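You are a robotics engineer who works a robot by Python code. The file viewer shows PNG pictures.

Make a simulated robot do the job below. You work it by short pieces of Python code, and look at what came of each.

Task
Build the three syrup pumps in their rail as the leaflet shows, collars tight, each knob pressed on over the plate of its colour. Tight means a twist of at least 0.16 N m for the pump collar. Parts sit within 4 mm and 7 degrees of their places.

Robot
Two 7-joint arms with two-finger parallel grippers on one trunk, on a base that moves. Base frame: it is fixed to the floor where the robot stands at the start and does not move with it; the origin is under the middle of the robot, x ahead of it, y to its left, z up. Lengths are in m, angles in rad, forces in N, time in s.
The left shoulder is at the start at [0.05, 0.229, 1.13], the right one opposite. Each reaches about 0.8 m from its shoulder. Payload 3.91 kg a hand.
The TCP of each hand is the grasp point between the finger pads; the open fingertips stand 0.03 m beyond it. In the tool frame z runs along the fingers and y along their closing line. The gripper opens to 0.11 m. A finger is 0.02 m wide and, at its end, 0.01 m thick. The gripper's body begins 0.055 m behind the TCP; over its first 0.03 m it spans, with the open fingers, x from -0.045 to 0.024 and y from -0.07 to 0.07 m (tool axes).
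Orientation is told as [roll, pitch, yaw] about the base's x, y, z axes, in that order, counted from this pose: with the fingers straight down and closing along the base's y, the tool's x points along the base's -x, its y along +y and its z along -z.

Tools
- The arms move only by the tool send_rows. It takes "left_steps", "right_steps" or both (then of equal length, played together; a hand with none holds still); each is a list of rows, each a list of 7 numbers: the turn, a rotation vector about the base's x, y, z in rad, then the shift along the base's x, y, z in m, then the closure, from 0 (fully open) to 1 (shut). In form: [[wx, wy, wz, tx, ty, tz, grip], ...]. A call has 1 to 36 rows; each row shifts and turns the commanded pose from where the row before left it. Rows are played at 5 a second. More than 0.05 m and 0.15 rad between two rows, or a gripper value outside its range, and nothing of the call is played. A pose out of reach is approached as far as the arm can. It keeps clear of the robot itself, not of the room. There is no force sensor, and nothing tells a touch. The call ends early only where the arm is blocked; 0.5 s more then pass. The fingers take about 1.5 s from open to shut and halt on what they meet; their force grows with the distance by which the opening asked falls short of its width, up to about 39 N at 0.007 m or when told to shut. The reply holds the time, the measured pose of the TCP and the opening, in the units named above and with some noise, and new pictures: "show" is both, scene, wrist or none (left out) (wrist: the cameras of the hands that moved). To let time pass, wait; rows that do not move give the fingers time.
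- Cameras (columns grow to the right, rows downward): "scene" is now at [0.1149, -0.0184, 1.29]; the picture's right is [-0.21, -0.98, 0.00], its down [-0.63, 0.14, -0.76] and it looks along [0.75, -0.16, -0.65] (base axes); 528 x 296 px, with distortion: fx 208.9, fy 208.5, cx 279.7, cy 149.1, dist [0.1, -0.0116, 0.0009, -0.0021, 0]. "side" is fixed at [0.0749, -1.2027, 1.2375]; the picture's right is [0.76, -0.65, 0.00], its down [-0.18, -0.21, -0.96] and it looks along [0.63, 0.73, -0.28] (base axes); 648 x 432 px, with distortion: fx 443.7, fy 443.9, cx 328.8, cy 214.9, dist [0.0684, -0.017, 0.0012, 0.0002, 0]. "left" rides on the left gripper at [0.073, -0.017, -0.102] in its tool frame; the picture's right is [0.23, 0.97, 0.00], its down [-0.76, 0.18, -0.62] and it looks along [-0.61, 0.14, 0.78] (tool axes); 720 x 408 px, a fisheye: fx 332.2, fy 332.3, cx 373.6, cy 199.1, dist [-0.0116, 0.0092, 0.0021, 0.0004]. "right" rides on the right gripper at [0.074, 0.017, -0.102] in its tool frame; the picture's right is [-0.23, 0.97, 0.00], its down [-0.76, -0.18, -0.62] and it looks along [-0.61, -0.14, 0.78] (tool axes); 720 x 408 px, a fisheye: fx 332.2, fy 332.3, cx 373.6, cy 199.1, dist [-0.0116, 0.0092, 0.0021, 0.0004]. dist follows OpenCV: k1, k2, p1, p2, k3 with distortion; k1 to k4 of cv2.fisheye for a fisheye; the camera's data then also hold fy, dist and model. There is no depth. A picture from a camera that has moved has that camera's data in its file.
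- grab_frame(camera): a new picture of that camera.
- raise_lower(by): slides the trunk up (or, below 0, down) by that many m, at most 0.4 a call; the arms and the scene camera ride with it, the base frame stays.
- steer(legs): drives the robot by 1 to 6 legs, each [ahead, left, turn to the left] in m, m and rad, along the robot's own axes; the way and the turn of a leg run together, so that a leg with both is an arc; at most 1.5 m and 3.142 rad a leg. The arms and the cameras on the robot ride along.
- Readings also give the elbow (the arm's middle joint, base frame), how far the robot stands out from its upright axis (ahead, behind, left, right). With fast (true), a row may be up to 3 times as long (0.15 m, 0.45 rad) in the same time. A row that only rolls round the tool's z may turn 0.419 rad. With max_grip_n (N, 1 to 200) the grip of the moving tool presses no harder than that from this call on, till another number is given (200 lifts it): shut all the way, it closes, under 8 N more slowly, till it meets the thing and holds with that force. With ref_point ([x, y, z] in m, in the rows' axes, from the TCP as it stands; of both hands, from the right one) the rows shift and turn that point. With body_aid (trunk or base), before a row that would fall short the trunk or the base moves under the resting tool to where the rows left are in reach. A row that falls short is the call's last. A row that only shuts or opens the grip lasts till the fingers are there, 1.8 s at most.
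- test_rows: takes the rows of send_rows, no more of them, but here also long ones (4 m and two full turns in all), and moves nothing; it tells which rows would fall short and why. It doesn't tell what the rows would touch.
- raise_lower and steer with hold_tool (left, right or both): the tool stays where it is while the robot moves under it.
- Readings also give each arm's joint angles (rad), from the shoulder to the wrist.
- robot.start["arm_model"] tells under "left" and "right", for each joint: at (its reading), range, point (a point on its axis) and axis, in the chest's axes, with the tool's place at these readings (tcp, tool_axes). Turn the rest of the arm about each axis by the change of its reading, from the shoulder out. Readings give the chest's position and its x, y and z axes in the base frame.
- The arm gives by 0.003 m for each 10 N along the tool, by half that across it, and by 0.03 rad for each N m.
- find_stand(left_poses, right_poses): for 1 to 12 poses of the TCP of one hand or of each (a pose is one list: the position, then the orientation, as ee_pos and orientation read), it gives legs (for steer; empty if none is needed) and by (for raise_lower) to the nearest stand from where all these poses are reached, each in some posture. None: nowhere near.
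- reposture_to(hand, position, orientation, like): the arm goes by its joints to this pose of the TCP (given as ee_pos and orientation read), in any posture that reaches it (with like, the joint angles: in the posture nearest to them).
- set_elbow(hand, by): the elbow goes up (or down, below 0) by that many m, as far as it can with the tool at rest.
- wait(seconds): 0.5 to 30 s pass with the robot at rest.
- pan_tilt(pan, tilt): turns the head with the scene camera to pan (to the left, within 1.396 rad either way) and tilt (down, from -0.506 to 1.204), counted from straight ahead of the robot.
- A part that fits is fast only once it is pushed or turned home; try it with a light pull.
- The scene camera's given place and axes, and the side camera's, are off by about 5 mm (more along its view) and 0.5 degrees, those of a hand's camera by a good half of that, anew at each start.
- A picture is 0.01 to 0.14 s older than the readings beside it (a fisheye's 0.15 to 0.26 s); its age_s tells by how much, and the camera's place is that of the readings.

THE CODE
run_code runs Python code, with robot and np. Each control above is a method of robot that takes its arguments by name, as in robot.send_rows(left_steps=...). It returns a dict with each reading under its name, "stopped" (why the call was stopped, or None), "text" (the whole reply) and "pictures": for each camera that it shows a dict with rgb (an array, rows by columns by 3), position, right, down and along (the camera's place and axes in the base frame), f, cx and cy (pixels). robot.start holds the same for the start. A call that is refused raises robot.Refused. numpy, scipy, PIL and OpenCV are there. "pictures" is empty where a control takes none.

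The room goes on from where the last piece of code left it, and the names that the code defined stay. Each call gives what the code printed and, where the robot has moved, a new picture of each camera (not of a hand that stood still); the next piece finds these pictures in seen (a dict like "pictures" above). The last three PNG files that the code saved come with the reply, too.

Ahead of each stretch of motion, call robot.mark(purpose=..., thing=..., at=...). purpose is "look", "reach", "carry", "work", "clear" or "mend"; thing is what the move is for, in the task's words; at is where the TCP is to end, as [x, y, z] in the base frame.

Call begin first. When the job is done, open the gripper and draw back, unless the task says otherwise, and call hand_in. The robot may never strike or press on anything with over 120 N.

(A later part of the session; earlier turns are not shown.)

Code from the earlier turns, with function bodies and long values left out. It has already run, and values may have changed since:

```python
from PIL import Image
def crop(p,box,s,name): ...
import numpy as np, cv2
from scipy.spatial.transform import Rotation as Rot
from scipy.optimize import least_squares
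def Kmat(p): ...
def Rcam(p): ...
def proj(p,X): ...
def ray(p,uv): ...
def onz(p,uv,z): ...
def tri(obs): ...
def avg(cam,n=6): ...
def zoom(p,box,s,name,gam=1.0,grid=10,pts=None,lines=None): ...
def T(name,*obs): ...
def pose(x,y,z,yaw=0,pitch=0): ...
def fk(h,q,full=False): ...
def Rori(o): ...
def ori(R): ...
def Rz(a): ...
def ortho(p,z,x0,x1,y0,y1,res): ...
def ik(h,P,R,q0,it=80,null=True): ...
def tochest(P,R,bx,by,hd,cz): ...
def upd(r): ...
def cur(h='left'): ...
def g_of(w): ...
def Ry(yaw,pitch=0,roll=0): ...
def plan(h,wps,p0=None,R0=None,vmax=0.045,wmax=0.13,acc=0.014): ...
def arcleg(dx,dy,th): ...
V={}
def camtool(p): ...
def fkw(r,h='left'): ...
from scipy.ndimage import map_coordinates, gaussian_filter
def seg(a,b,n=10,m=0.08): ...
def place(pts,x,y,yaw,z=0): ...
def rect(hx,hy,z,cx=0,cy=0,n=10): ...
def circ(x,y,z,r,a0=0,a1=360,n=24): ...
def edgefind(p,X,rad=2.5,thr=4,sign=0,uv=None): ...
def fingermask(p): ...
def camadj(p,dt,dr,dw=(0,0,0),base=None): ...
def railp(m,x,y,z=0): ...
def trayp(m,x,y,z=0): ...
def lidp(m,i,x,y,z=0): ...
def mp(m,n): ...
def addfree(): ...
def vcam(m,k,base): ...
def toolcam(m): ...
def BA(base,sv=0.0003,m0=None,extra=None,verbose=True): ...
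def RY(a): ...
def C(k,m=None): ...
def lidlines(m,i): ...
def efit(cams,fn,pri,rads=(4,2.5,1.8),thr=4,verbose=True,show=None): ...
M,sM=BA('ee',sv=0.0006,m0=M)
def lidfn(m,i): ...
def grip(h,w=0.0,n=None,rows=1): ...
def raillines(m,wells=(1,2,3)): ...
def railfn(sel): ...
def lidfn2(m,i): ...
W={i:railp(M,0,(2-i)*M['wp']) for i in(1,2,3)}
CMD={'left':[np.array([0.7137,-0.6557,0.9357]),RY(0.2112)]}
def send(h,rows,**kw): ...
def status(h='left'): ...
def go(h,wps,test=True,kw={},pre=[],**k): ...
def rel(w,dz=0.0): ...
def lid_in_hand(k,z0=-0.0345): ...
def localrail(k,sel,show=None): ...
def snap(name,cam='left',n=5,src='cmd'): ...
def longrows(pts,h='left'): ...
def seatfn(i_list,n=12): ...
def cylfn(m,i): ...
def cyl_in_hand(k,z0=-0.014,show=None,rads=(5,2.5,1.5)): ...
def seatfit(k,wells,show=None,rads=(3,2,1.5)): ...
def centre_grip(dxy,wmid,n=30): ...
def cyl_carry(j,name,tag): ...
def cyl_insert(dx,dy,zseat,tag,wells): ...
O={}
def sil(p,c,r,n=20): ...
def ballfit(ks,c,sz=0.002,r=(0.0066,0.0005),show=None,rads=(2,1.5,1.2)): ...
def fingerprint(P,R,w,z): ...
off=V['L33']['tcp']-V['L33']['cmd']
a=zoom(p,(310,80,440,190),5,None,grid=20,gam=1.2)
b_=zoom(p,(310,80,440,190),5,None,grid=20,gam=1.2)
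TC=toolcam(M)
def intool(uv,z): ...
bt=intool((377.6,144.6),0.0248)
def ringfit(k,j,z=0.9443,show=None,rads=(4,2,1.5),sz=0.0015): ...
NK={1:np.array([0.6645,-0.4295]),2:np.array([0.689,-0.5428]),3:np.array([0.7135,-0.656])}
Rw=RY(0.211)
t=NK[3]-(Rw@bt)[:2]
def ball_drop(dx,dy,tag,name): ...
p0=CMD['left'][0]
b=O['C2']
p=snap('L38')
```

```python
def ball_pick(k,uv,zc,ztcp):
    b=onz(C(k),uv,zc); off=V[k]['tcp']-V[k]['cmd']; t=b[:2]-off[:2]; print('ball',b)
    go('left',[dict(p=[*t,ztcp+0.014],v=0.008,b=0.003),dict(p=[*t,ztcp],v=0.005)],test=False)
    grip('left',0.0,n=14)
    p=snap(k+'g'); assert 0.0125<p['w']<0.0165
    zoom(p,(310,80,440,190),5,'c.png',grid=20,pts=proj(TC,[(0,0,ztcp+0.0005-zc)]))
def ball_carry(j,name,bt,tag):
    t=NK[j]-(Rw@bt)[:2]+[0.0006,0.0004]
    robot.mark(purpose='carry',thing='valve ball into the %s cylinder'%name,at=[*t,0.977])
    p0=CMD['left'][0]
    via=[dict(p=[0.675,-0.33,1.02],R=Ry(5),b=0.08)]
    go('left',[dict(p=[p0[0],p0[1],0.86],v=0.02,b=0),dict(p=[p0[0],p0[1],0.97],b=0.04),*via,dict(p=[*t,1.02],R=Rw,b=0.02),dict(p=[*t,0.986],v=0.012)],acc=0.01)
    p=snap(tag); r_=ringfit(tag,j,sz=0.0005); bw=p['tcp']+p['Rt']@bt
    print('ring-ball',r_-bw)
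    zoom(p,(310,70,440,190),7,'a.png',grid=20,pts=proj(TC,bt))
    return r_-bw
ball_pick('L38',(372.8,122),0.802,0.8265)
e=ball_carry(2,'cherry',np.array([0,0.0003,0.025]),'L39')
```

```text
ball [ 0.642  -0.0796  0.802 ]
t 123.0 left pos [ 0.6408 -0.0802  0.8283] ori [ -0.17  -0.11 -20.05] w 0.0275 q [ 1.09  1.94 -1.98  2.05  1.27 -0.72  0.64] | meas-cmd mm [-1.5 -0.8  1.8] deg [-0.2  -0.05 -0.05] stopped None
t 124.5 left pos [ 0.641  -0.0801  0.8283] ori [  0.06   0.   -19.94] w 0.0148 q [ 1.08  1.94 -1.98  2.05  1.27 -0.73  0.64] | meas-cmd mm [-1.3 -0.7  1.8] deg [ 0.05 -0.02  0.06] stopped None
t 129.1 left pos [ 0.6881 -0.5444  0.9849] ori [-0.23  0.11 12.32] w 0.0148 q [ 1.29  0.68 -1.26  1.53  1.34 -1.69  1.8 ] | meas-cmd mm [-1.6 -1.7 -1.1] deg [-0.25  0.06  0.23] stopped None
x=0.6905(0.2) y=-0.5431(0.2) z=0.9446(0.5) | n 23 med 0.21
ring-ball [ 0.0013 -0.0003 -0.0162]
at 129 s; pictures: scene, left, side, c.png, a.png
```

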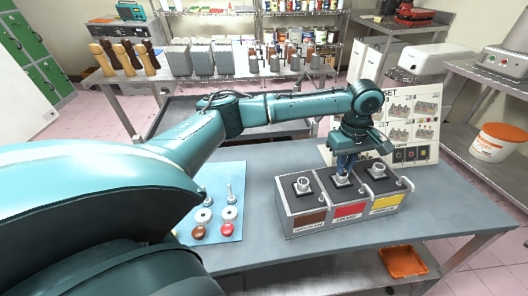

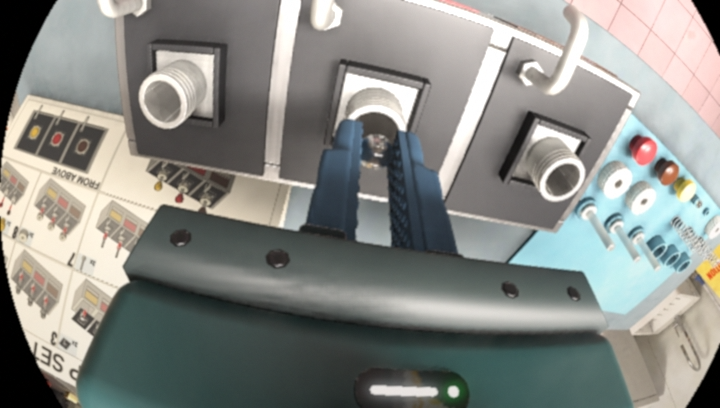

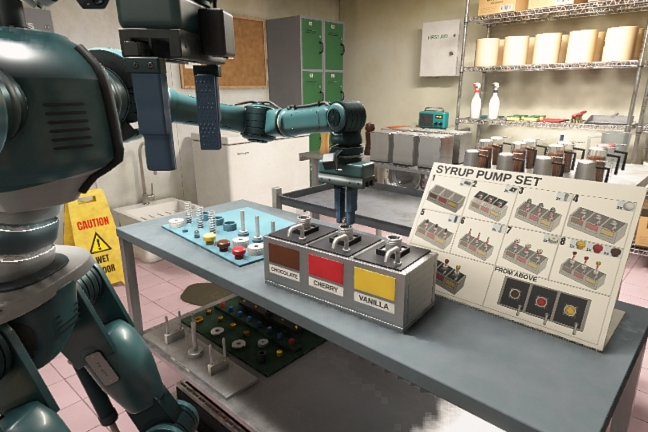

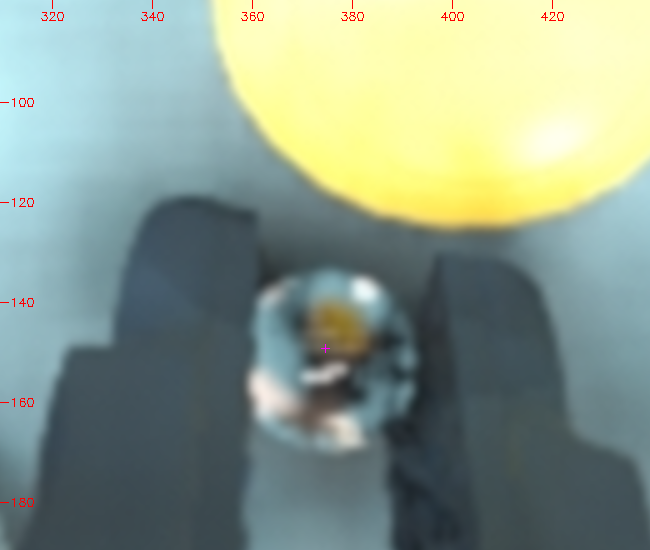

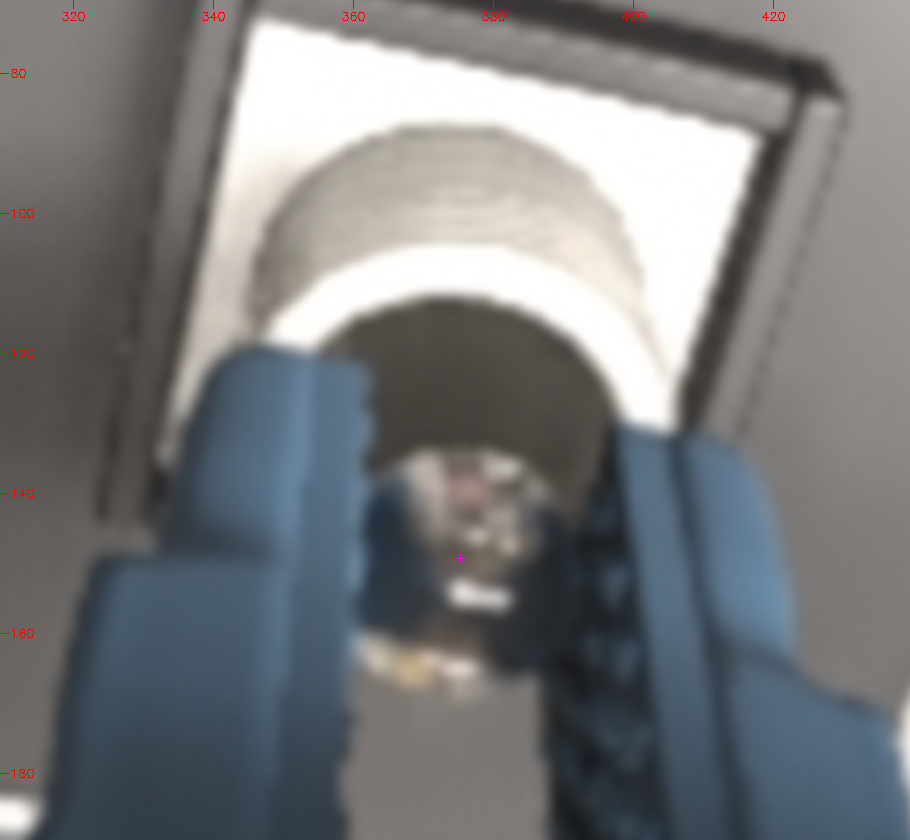

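```python
O['A']=ballfit(['L38','L18','L31'],[0.5995,0.0098,0.810],r=(0.008,0.0002),show='c.png')
ball_drop(0.0004,-0.0004,'L40','cherry')
p0=CMD['left'][0]; b=np.array([O['A']['x'],O['A']['y'],O['A']['z']])
robot.mark(purpose='reach',thing='valve ball (on its seat)',at=[*b[:2],0.835])
go('left',[dict(p=[p0[0],p0[1],1.02],b=0.02),dict(p=[0.675,-0.3,1.02],R=Ry(8),b=0.1),dict(p=[b[0],b[1],0.96],R=Ry(3),b=0.05),dict(p=[*b[:2],0.90],b=0),dict(p=[*b[:2],0.86],v=0.012)])
p=snap('L41')
zoom(p,(270,0,480,200),5,'b.png',grid=20,gam=1.6,lines=[proj(C('L41'),l) for l in [sil(C('L41'),b,0.008)]])
```

```text
x=0.5993(0.1) y=0.0081(0.2) z=0.8114(0.4) r=0.0079(0.1) | n 34 med 0.25
t 129.8 left pos [ 0.6886 -0.5437  0.9783] ori [-0.29  0.11 12.26] w 0.0148 q [ 1.27  0.68 -1.26  1.52  1.33 -1.67  1.8 ] | meas-cmd mm [-1.5 -0.6  1.5] deg [-0.3   0.05  0.17] stopped None
t 130.4 left pos [ 0.6888 -0.5437  0.9783] ori [-0.29  0.06 12.32] w 0.0277 q [ 1.27  0.68 -1.26  1.52  1.33 -1.67  1.8 ] | meas-cmd mm [-1.3 -0.6  1.5] deg [-0.29 -0.    0.23] stopped None
t 135.0 left pos [0.5971 0.0086 0.8605] ori [-0.11  0.    3.21] w 0.0278 q [ 1.25  2.32 -2.09  2.08  1.38 -0.81  0.61] | meas-cmd mm [-2.2  0.5  0.5] deg [-0.11 -0.01  0.21] stopped None
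at 135 s; pictures: scene, left, side, c.png, a.png, b.png
```

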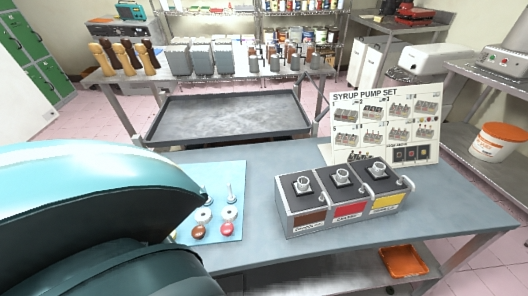

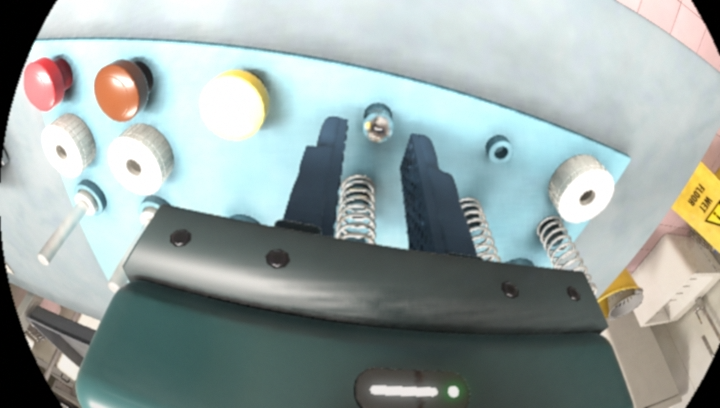

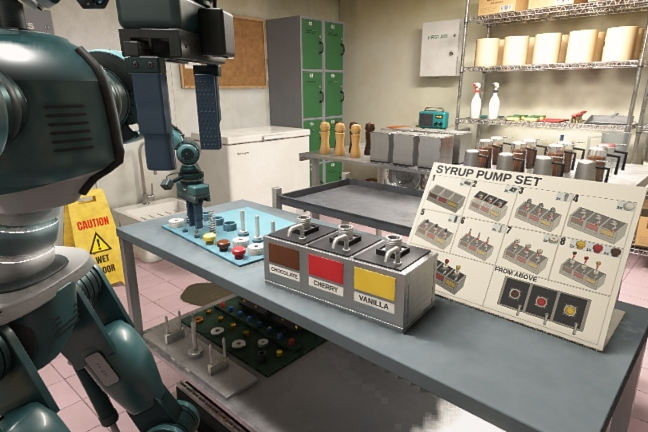

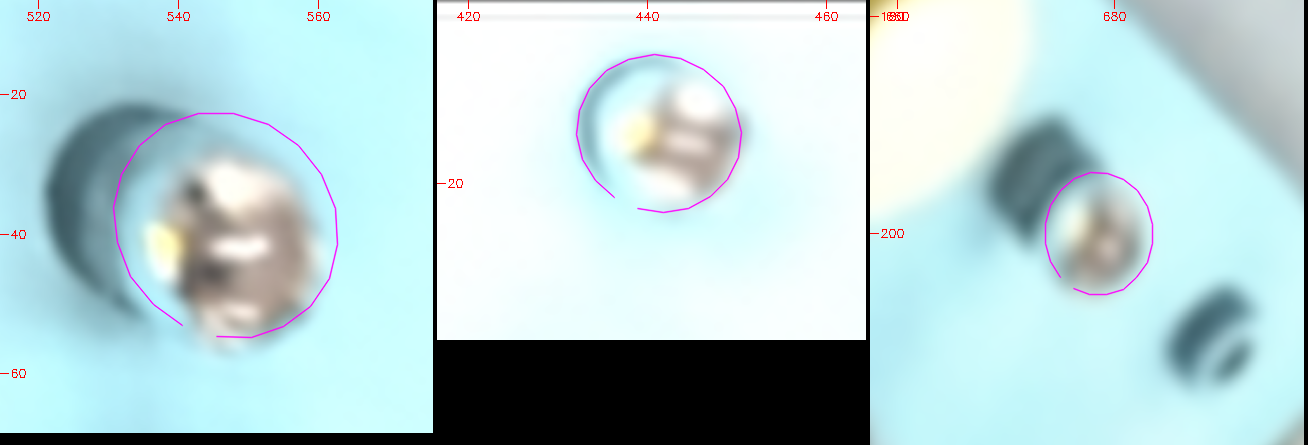

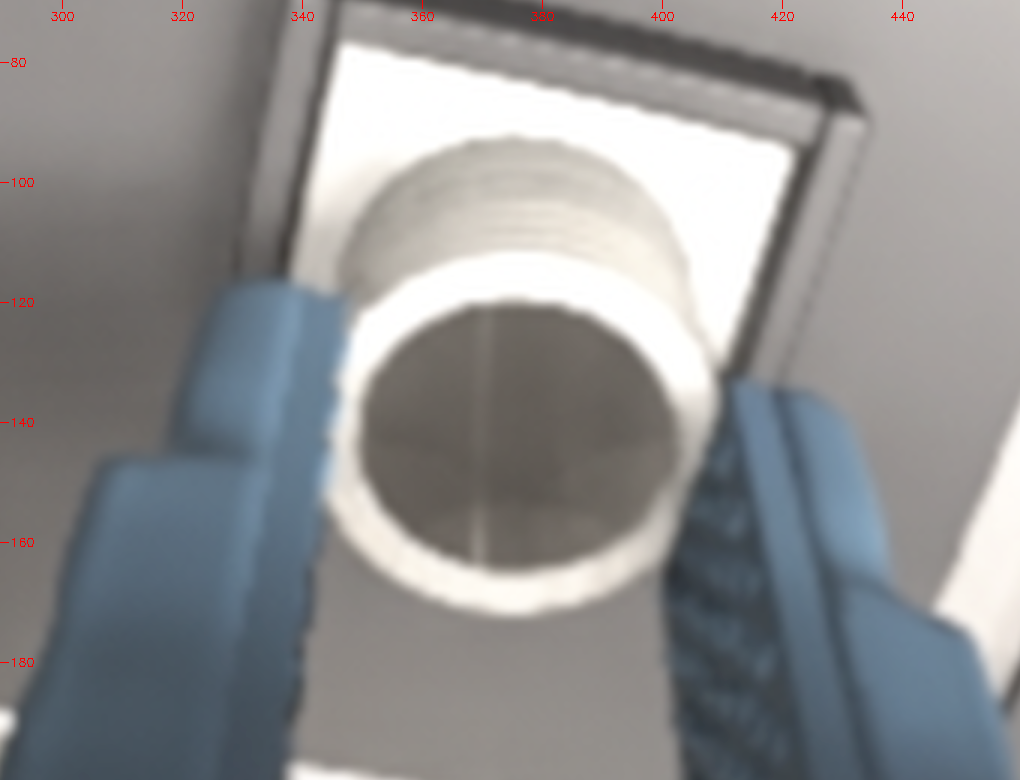

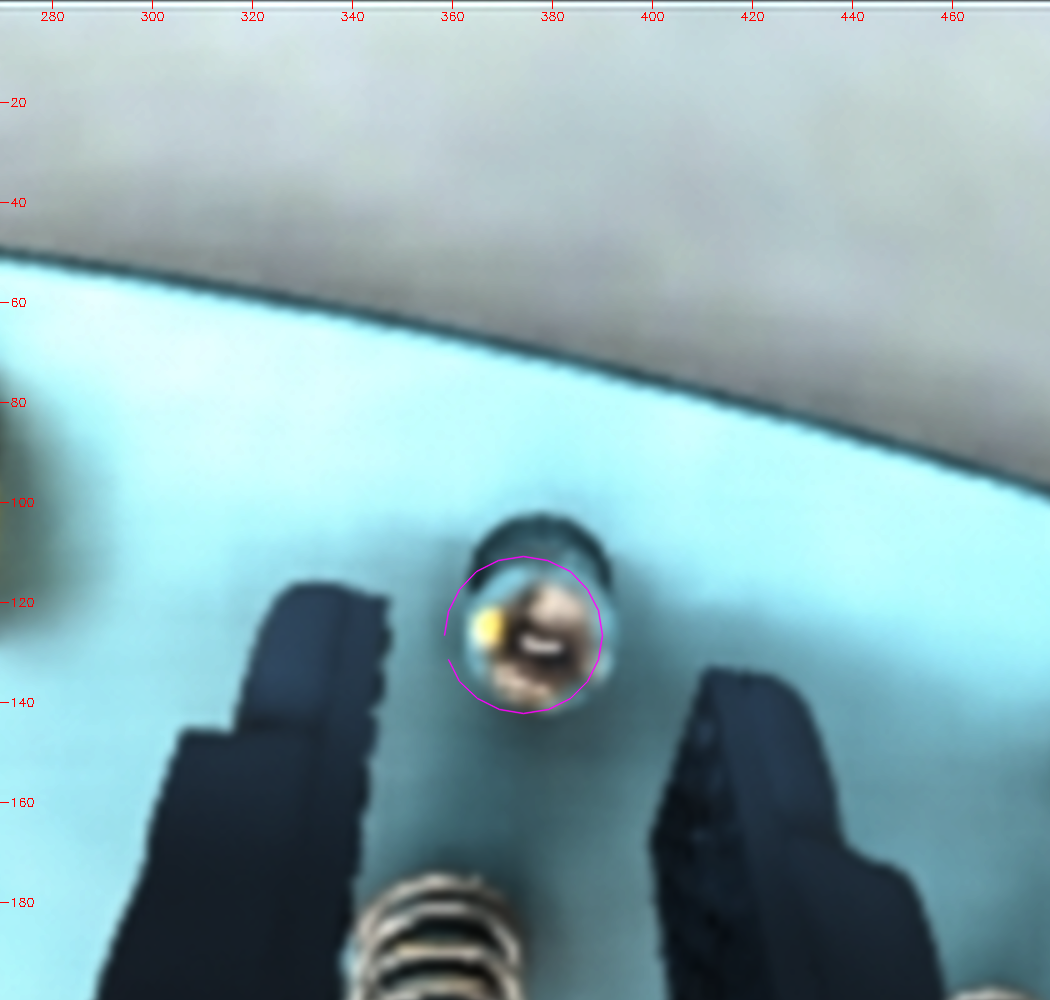

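```python
ball_pick('L41',(378,126.3),0.811,0.8352)
e=ball_carry(1,'chocolate',np.array([-0.0005,0.0003,0.025]),'L42')
```

```text
ball [0.5989 0.01   0.811 ]
t 136.4 left pos [0.5976 0.0092 0.8351] ori [-0.11  0.    3.21] w 0.0278 q [ 1.31  2.27 -2.19  2.02  1.33 -0.76  0.64] | meas-cmd mm [-1.7 -0.7 -0.1] deg [-0.11 -0.01  0.21] stopped None
t 137.8 left pos [0.5973 0.0106 0.8361] ori [-0.06 -0.11  3.15] w 0.0158 q [ 1.31  2.27 -2.19  2.02  1.32 -0.76  0.64] | meas-cmd mm [-2.   0.7  0.9] deg [-0.05 -0.12  0.15] stopped None
t 142.2 left pos [ 0.6627 -0.4314  0.9862] ori [ 0.    0.29 11.86] w 0.0144 q [ 1.18  1.04 -1.19  1.96  1.41 -1.68  1.87] | meas-cmd mm [-2.  -1.9  0.2] deg [-0.06  0.28 -0.23] stopped None
x=0.6650(0.2) y=-0.4291(0.2) z=0.9445(0.5) | n 20 med 0.21
ring-ball [ 0.0004  0.0004 -0.0165]
at 142 s; pictures: scene, left, side, c.png, a.png
```

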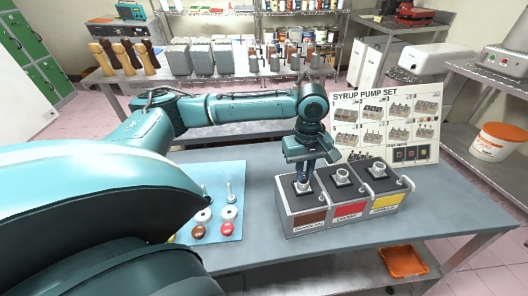

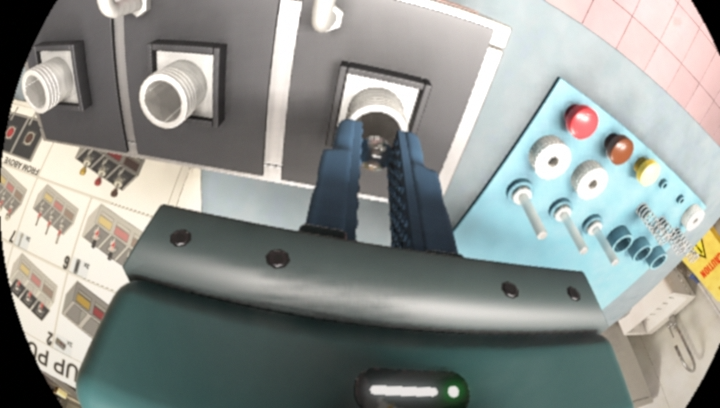

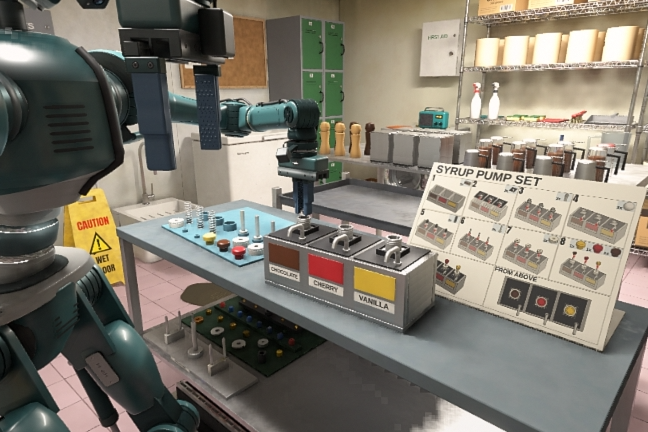

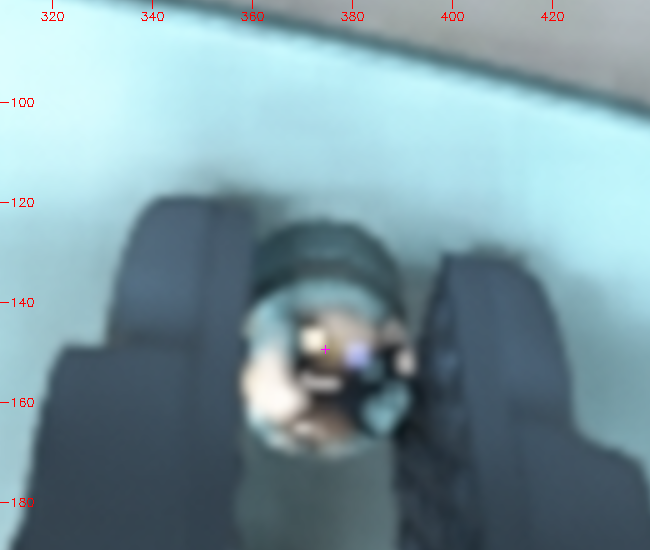

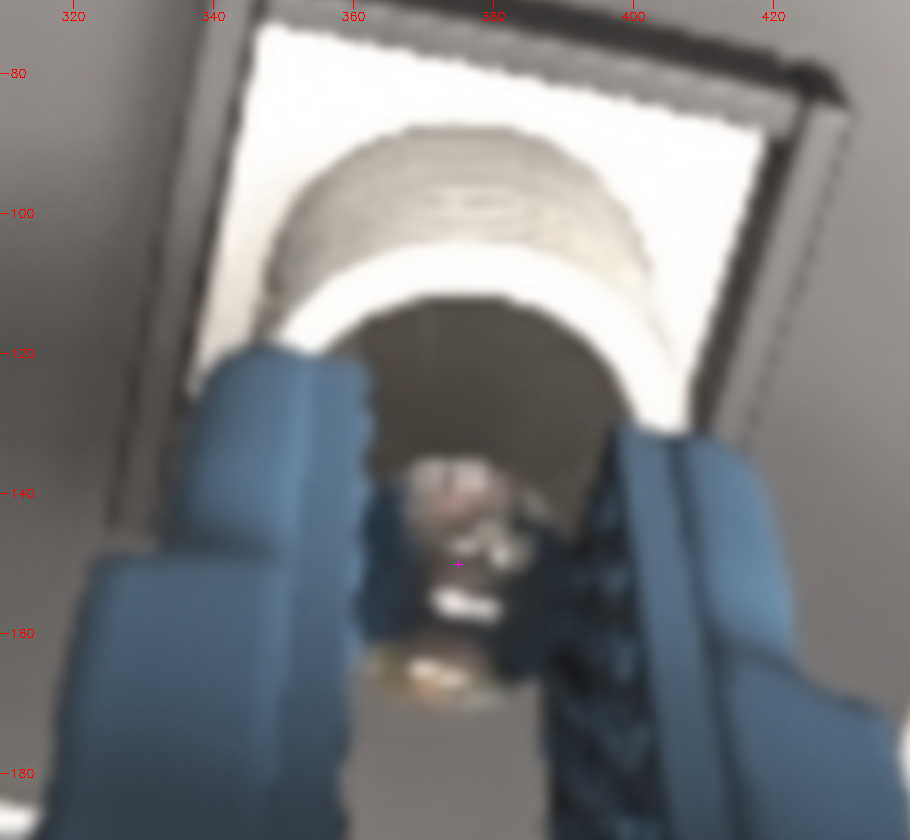

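```python
ball_drop(-0.0003,0.0,'L43','chocolate')
SP={}
def sprfn(m,i): return [circ(m['x'],m['y'],m['z'],m['r'],n=24)]
zoom(V['L38'],(490,80,720,240),6,'b.png',grid=20,gam=1.3,lines=[proj(C('L38'),circ(*mp(M,'spr%d'%j)[:2],z,0.0105,0,359.9)) for j in(1,2,3) for z in (0.865,0.7945)])
zoom(V['L19'],(360,0,660,130),4.6,'c.png',grid=20,gam=1.5,lines=[proj(C('L19'),circ(*mp(M,'spr%d'%j)[:2],z,0.0105,0,359.9)) for j in(1,2,3) for z in (0.865,0.7945)])
```

```text
t 142.9 left pos [ 0.6628 -0.4312  0.9778] ori [ 0.    0.29 11.86] w 0.0144 q [ 1.17  1.04 -1.2   1.96  1.39 -1.66  1.86] | meas-cmd mm [-1.6 -1.7  1. ] deg [-0.06  0.28 -0.23] stopped None
t 143.5 left pos [ 0.6629 -0.4311  0.9778] ori [ 0.06  0.06 12.38] w 0.0279 q [ 1.17  1.04 -1.2   1.96  1.39 -1.66  1.87] | meas-cmd mm [-1.5 -1.6  1. ] deg [0.04 0.07 0.29] stopped None
at 144 s; pictures: scene, left, side, a.png, b.png, c.png
```

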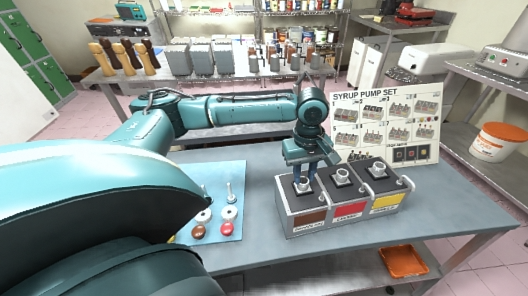

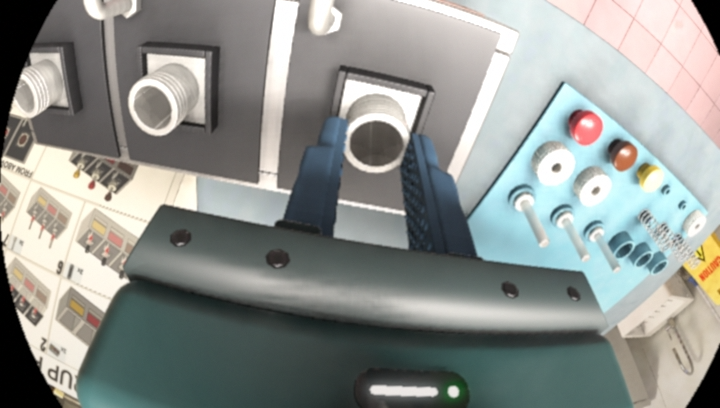

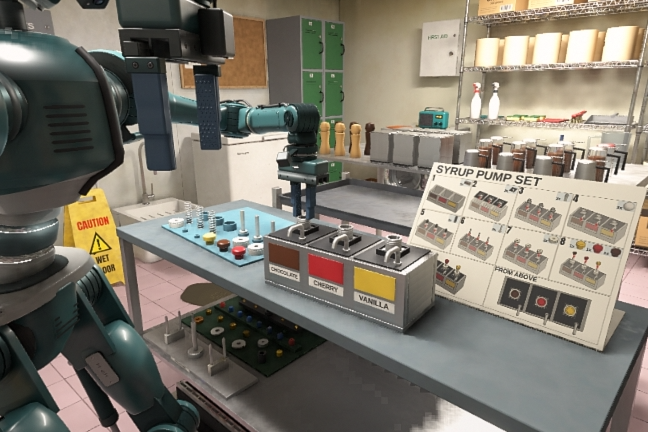

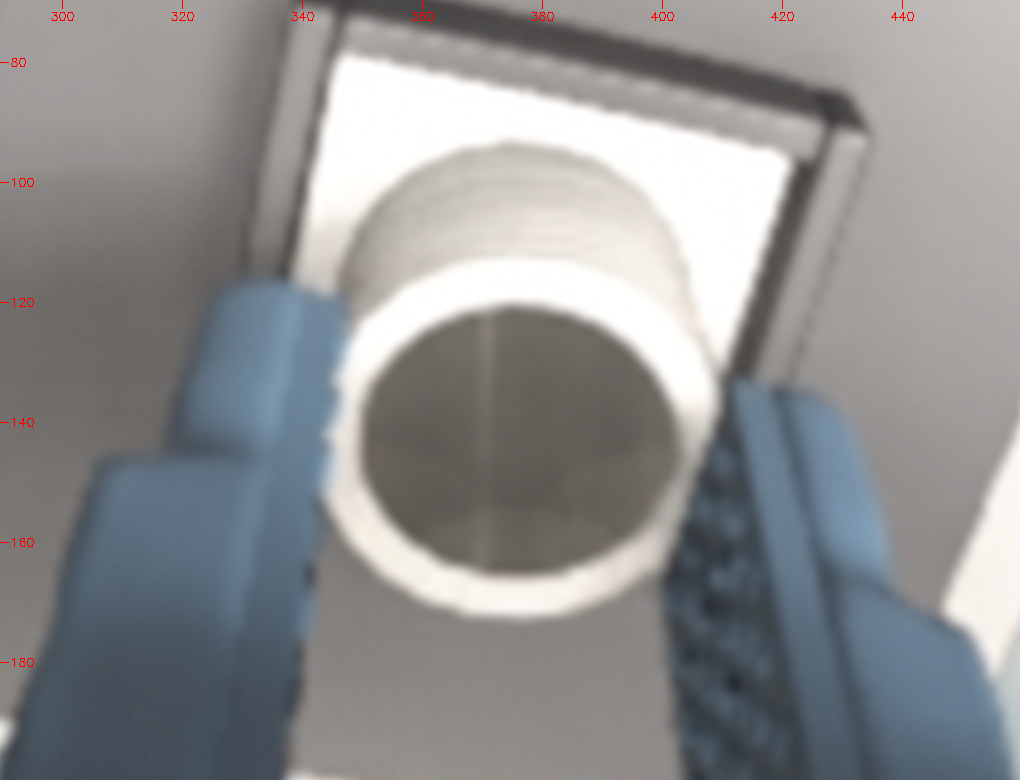

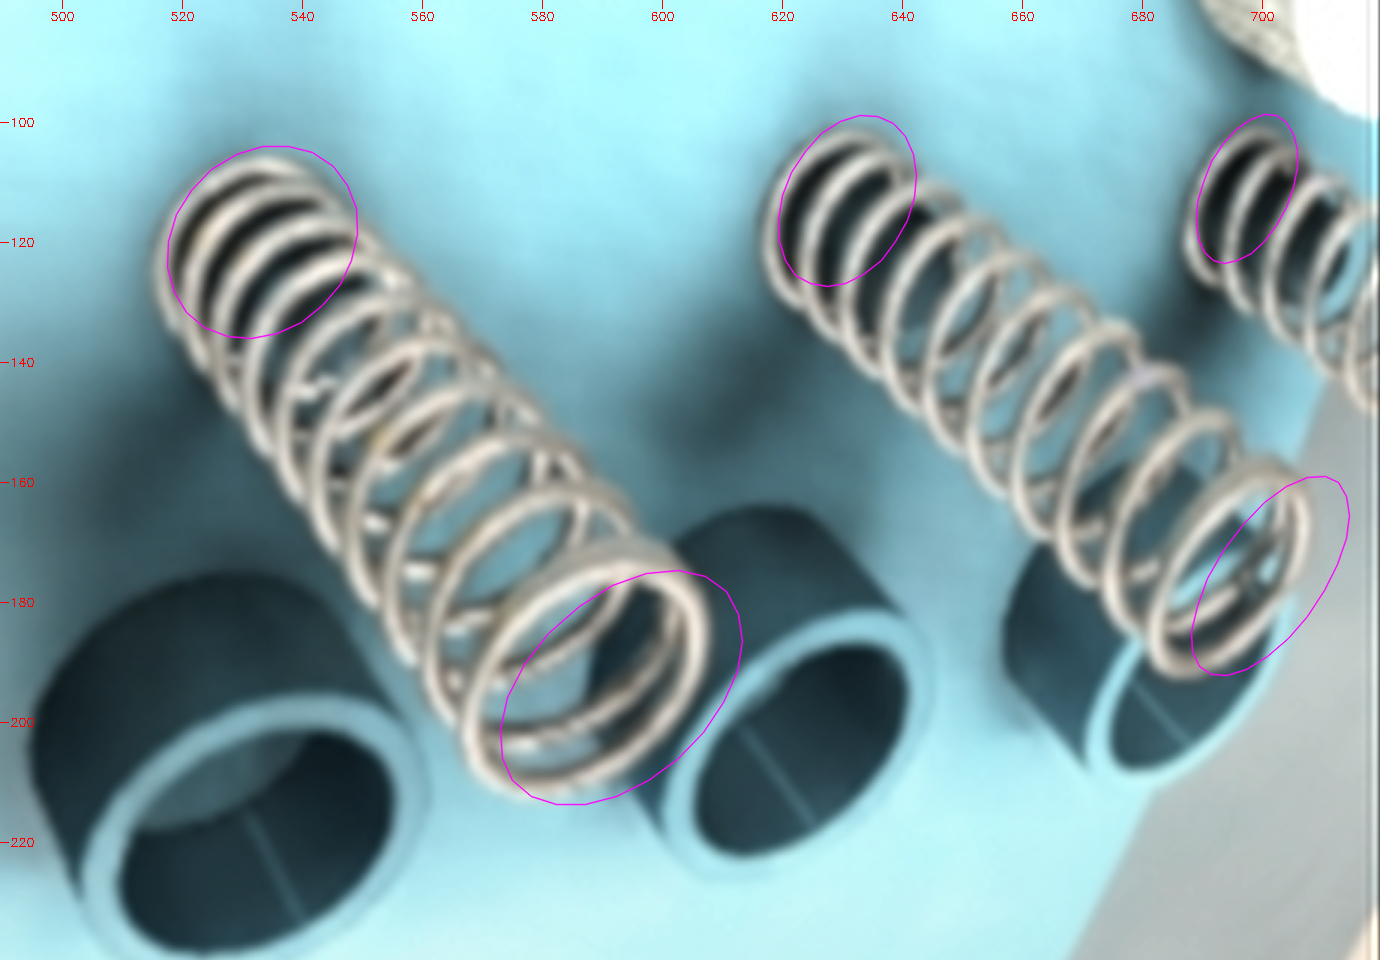

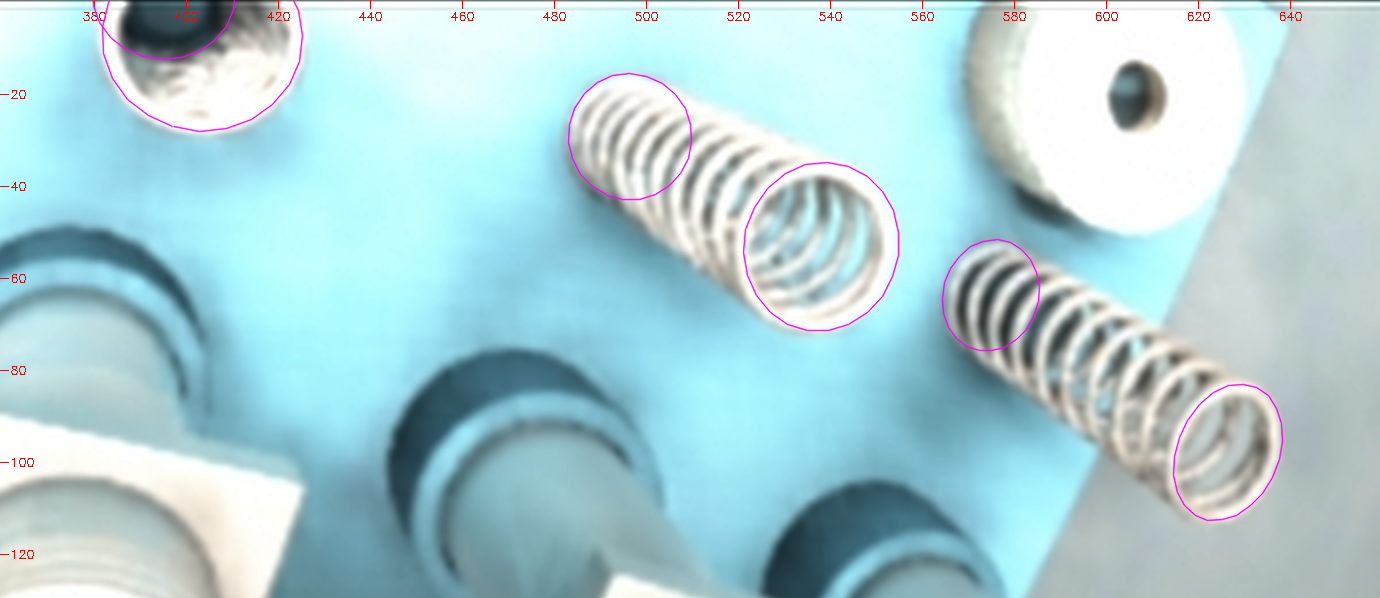

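```python
def ridgefit(k,c,r,sz=0.001,sr=0.0003,rad=4,n=40,it=3,show=None,sign=1):
    p=C(k); gimg=gaussian_filter(p['rgb'].astype(float)[:,:,0]-0.5*p['rgb'].astype(float)[:,:,2],0.7); x=np.array([*c,r],float); x0=x.copy(); fm=fingermask(p)
    for rr in np.linspace(rad,2,it):
        uv=proj(p,circ(*x[:3],x[3],n=n)); cen=uv.mean(0); nr=uv-cen; nr/=np.linalg.norm(nr,axis=1)[:,None]; d=np.arange(-rr,rr+.01,.25)
        P_=uv[:,None]+d[None,:,None]*nr[:,None]; pr=sign*map_coordinates(gimg,[P_[...,1],P_[...,0]],order=1); kk=pr.argmax(1)
        q=uv+d[kk][:,None]*nr; ij=np.round(q).astype(int); ok=(kk>0)&(kk<len(d)-1)&(fm[np.clip(ij[:,1],0,407),np.clip(ij[:,0],0,719)]==0)
        x=least_squares(lambda x:np.r_[(((proj(p,circ(*x[:3],x[3],n=n))-q)*nr).sum(1))[ok]/0.7,(x-x0)/[.004,.004,sz,sr]],x,loss='soft_l1',x_scale=1e-3).x
    print('ring',x,ok.sum()); 
    if show:
        uv=proj(p,circ(*x[:3],x[3],0,359.9,40)); cen=uv.mean(0); zoom(p,(cen[0]-70,cen[1]-110,cen[0]+70,cen[1]+50),6,show,grid=20,gam=1.4,lines=[uv])
    return x
p0=CMD['left'][0]; s=np.array([0.6515,0.0132])
robot.mark(purpose='reach',thing='pump spring (right one on the tray)',at=[*s,0.878])
go('left',[dict(p=[p0[0],p0[1],1.015],b=0.02),dict(p=[0.665,-0.25,1.01],R=Ry(8),w=0.036,b=0.1),dict(p=[s[0],s[1],0.96],R=Ry(3),w=0.042,b=0.04),dict(p=[*s,0.912],b=0),dict(p=[*s,0.878],v=0.012)])
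p=snap('L44'); x=ridgefit('L44',[*s,0.863],0.0098,show='a.png')
```

```text
t 147.7 left pos [0.6483 0.0111 0.8783] ori [-0.11  0.    3.04] w 0.0417 q [ 1.15  2.21 -1.93  1.95  1.56 -0.83  0.53] | meas-cmd mm [-3.2 -2.1  0.3] deg [-0.11 -0.01  0.04] stopped None
ring [0.6501 0.0136 0.8632 0.0105] 30
at 148 s; pictures: scene, left, side, a.png
```

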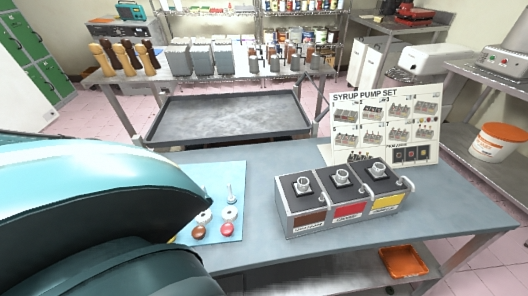

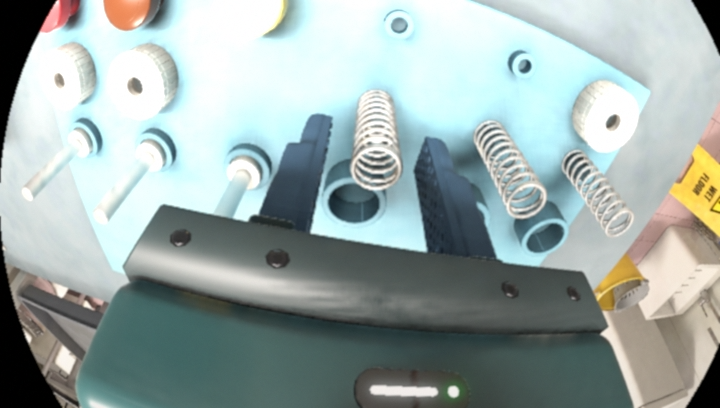

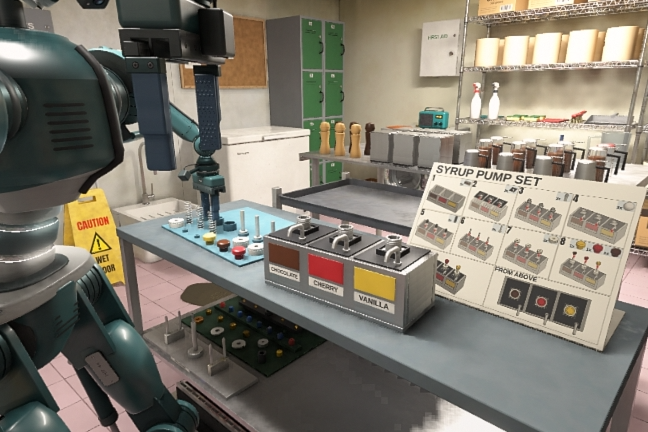

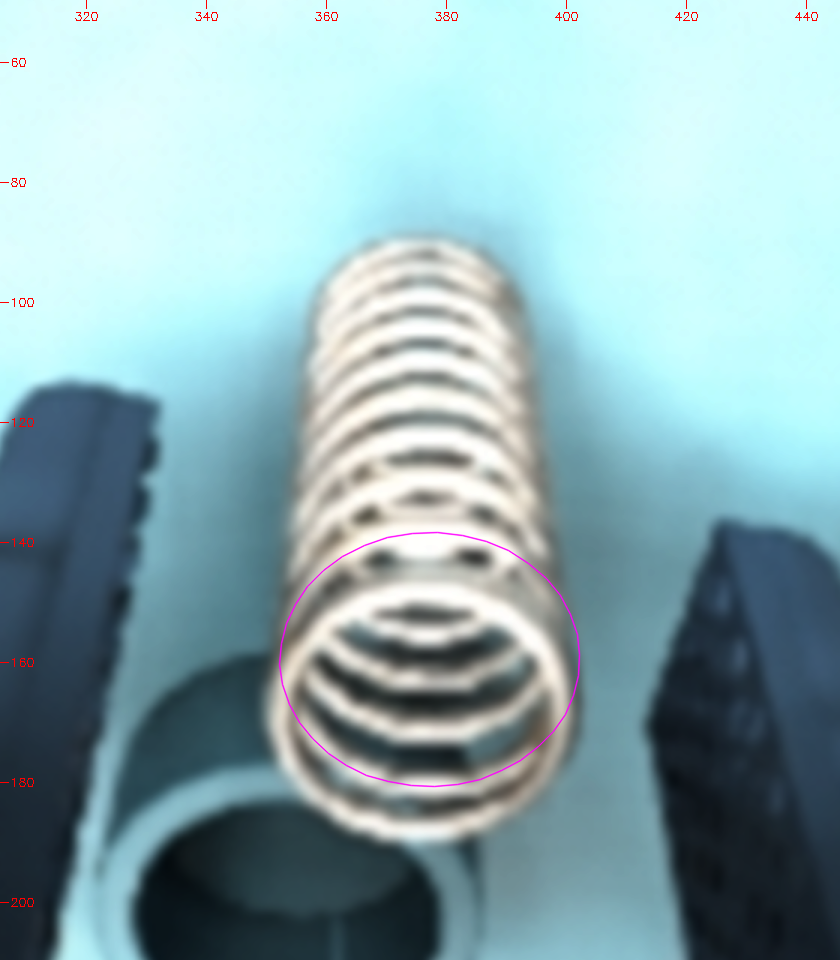

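```python
c=onz(C('L44'),(376,168.3),0.864); x=ridgefit('L44',c,0.0102,rad=2.5,show='a.png'); print('tcp',V['L44']['tcp'])
T('spr3 top',(C('L44'),(376,168.3)),(C('L38'),(587.5,192.7)),(C('L18'),(436.7,89.5)),(C('L3'),(615,54.7)),(C('L19'),(403.5,7.5)))
T('spr2 top',(C('L44'),(526.5,200)),(C('L38'),(694,175)),(C('L18'),(521,115)),(C('L3'),(663,86.7)),(C('L19'),(537,54)))
for k in ['L44','L41','L38']:
  for n in ['collar1','collar2']:
    if k=='L38' and n=='collar1': continue
    o=O[n]; g=efit([C(k)],lambda m,i:[circ(m['x'],m['y'],0.8133,0.0054,n=12),circ(m['x'],m['y'],0.8133,0.0239,n=30)],dict(x=(o['x'],.003),y=(o['y'],.003)),rads=(5,2,1.5),verbose=False)
    print(k,n,np.round([g['x'],g['y']],4),np.round([o['x'],o['y']],4))
g=efit([C('L44')],lambda m,i:[circ(m['x'],m['y'],0.7955,0.0112,100,260,n=16)],dict(x=(0.653,.003),y=(0.013,.003)),rads=(4,2,1.5),show='b.png')
```

```text
ring [0.654  0.0141 0.8638 0.01  ] 40
tcp [0.6509 0.0128 0.8781]
spr3 top [0.6522 0.0132 0.8638] (-1.1,-3.3) (4.3,1.5) (-0.2,-0.3) (-1.0,0.2) (-0.6,0.9)
spr2 top [0.6488 0.0893 0.8632] (-0.5,-2.2) (5.0,0.4) (-0.9,-0.1) (-1.5,0.4) (-0.4,0.2)
L44 collar1 [0.6024 0.162 ] [0.6008 0.1588]
L44 collar2 [ 0.6641 -0.1379] [ 0.6622 -0.1381]
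L41 collar1 [0.6005 0.1582] [0.6008 0.1588]
L41 collar2 [ 0.6619 -0.1368] [ 0.6622 -0.1381]
L38 collar2 [ 0.6628 -0.1369] [ 0.6622 -0.1381]
x=0.6541(0.1) y=0.0148(0.1) | n 13 med 0.14
at 148 s; pictures: a.png, b.png
```

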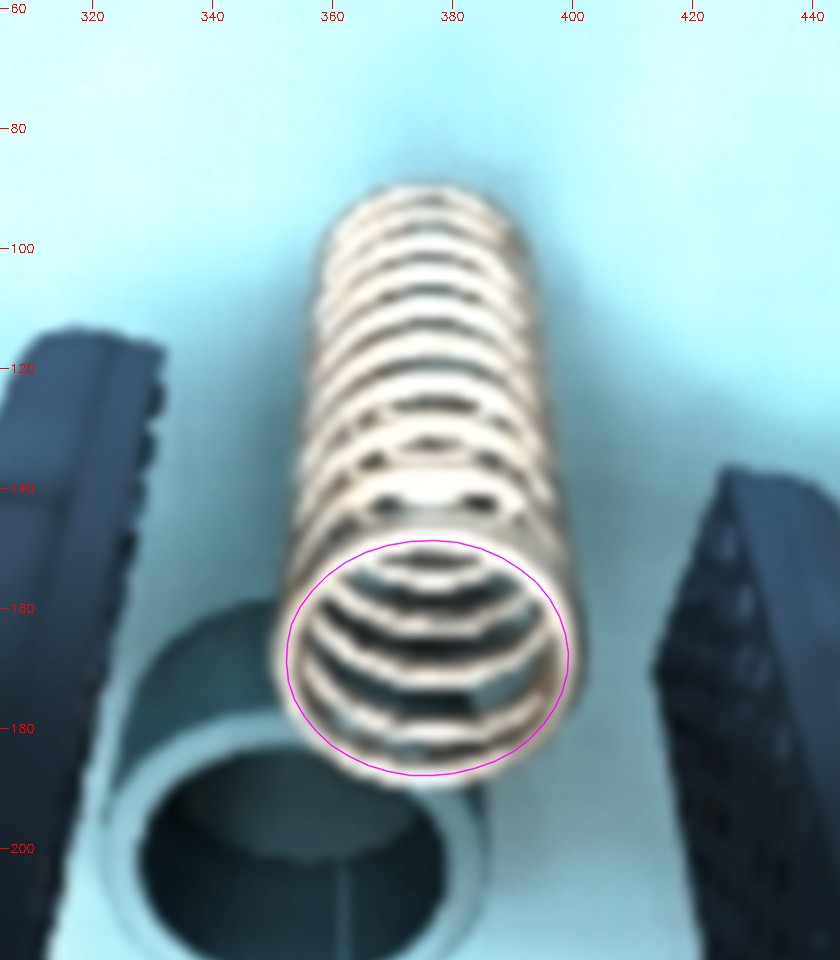

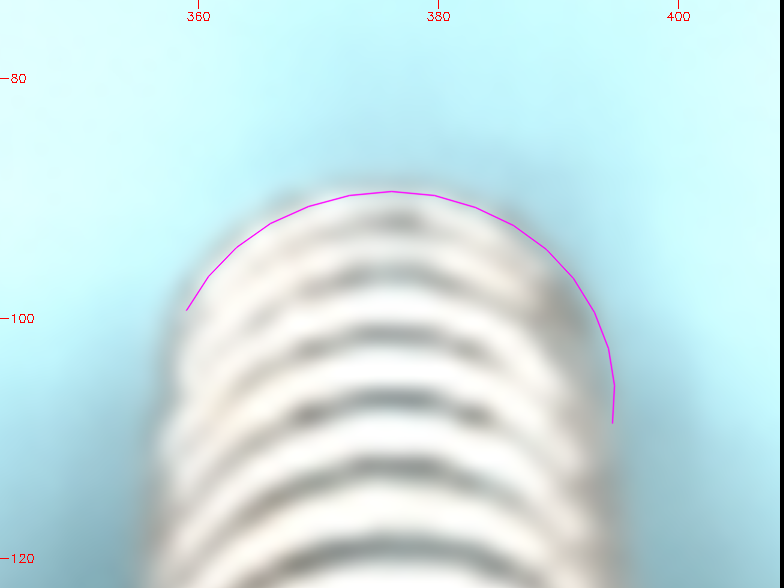

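```python
def spr_in_hand(k,uv=None,show=None):
    p=V[k]; zt=p['tcp'][2]-0.0143
    c=onz(C(k),uv,zt) if uv is not None else np.array([*p['tcp'][:2],zt])
    x=ridgefit(k,c,0.0100,sz=0.0004,sr=0.0001,rad=3,show=show); d=p['Rt'].T@(x[:3]-p['tcp']); print('top in tool',d); return d
centre_grip([0.003,0.0012],0.036,n=12)
p=snap('L45'); dt=spr_in_hand('L45',show='a.png')
```

```text
t 149.4 left pos [0.6513 0.0138 0.8789] ori [-0.11  0.    3.04] w 0.0224 q [ 1.15  2.2  -1.93  1.94  1.57 -0.83  0.52] | meas-cmd mm [-3.2 -0.6  0.9] deg [-0.11 -0.01  0.04] stopped None
ring [0.6537 0.0144 0.864  0.0101] 17
top in tool [0.0002 0.0002 0.0142]
at 149 s; pictures: scene, left, side, a.png
```

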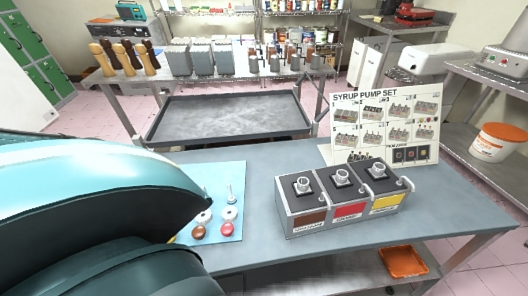

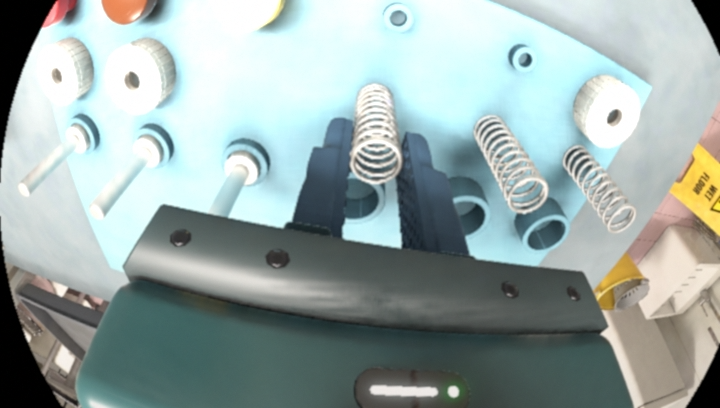

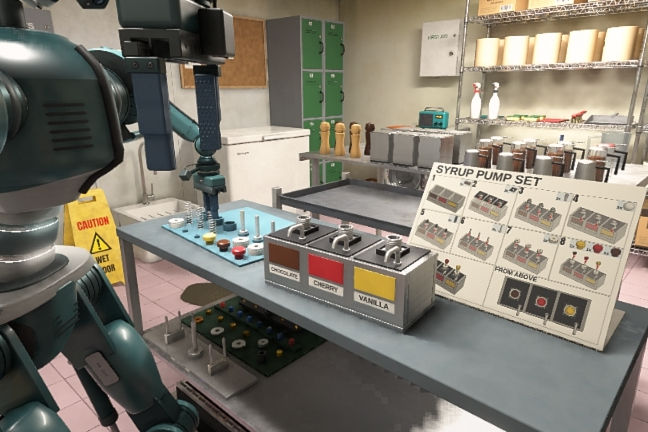

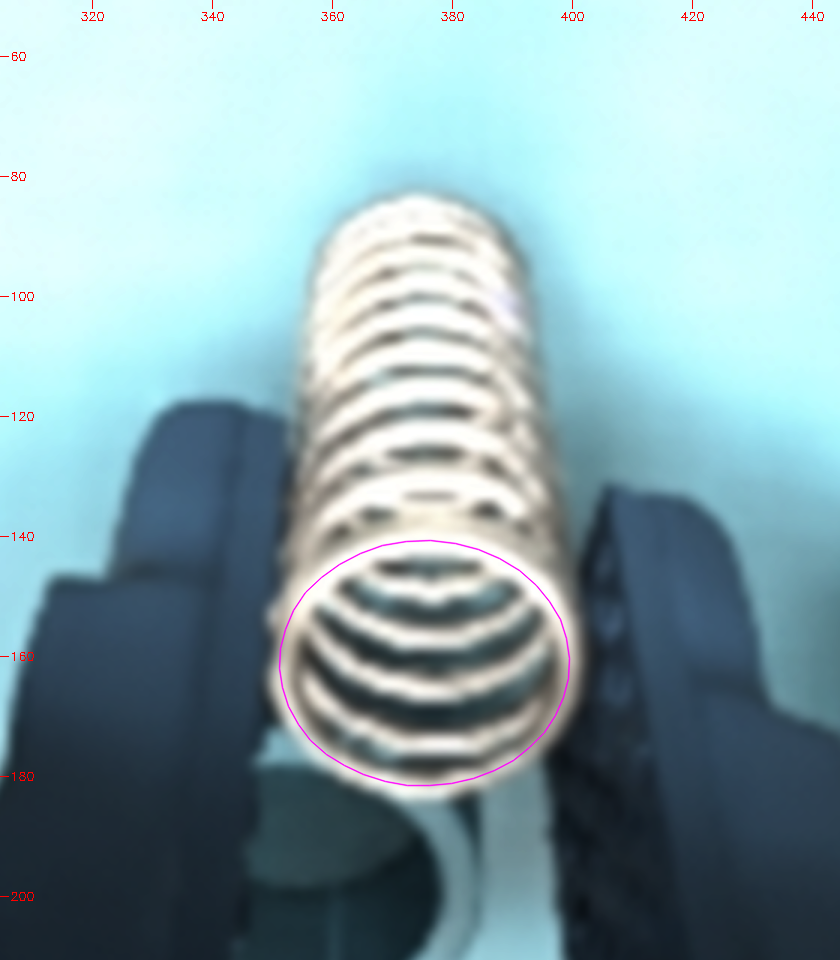

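```python
NK={1:np.array([0.6648,-0.4291]),2:np.array([0.6897,-0.5427]),3:np.array([0.7143,-0.6556])}
def carry_to(j,thing,zh,d=(0,0,0),zlift=0.93,ztop=1.06,zend=0.977,R=None):
    R=Rw if R is None else R
    t=NK[j]-(R@np.array(d))[:2]+[0.0005,0.0003]
    robot.mark(purpose='carry',thing=thing,at=[*t,zend])
    p0=CMD['left'][0]
    mid=Rot.from_matrix([CMD['left'][1],R]).mean([0.25,0.75]).as_matrix()
    via=[dict(p=[0.67,-0.33,ztop],R=mid,b=0.08)] if j>1 else []
    go('left',[dict(p=[p0[0],p0[1],zlift],v=0.018,b=0),dict(p=[p0[0],p0[1],max(ztop-0.05,zlift+0.05)],b=0.04),*via,dict(p=[*t,ztop],R=R,b=0.015),dict(p=[*t,zh],v=0.01)],acc=0.01)
carry_to(3,'pump spring into the vanilla cylinder',1.0365,zlift=0.915,ztop=1.062)
p=snap('L46'); dt=spr_in_hand('L46')
def spr_align(k,j):
    p=V[k]; c=NK[j]; zb=p['tcp'][2]-0.0827
    n=efit([C(k)],lambda m,i:[(circ(m['x'],m['y'],0.9445,0.0158,70,310,n=30),0),(circ(m['x'],m['y'],0.9445,0.0123,130,250,n=16),0)],dict(x=(c[0],.002),y=(c[1],.002)),rads=(3,2,1.2),thr=10)
    g=efit([C(k)],lambda m,i:[circ(m['x'],m['y'],zb,0.0111,115,265,n=16)],dict(x=(p['tcp'][0],.002),y=(p['tcp'][1],.002)),rads=(2,1.5,1.2))
    zoom(p,(330,50,425,130),12,'a.png',lines=[proj(C(k),circ(n['x'],n['y'],0.9445,r,70,310)) for r in(0.0158,0.0123)]+[proj(C(k),circ(g['x'],g['y'],zb,0.0111,115,265))])
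    zoom(p,(330,50,425,130),12,'b.png')
    print('tcp',p['tcp'],'neck-bottom',n['x']-g['x'],n['y']-g['y']); return np.array([n['x']-g['x'],n['y']-g['y']])
e=spr_align('L46',3)
zoom(snap('sd11','side'),(360,180,430,260),10,'c.png')
```

```text
t 154.9 left pos [ 0.7128 -0.6565  1.0368] ori [ 0.    0.17 12.32] w 0.0224 q [ 1.46  0.26 -1.23  0.87  1.29 -1.73  1.57] | meas-cmd mm [-2.  -1.2  0.3] deg [-0.04  0.17  0.23] stopped None
ring [ 0.7142 -0.6547  1.0224  0.0102] 17
top in tool [0.     0.0008 0.0142]
x=0.7154(0.1) y=-0.6549(0.1) | n 34 med 0.23
x=0.7135(0.1) y=-0.6549(0.1) | n 13 med 0.21
tcp [ 0.7144 -0.6555  1.0366] neck-bottom 0.001901167842812801 3.867103605426081e-05
at 155 s; pictures: scene, left, side, a.png, b.png, c.png
```

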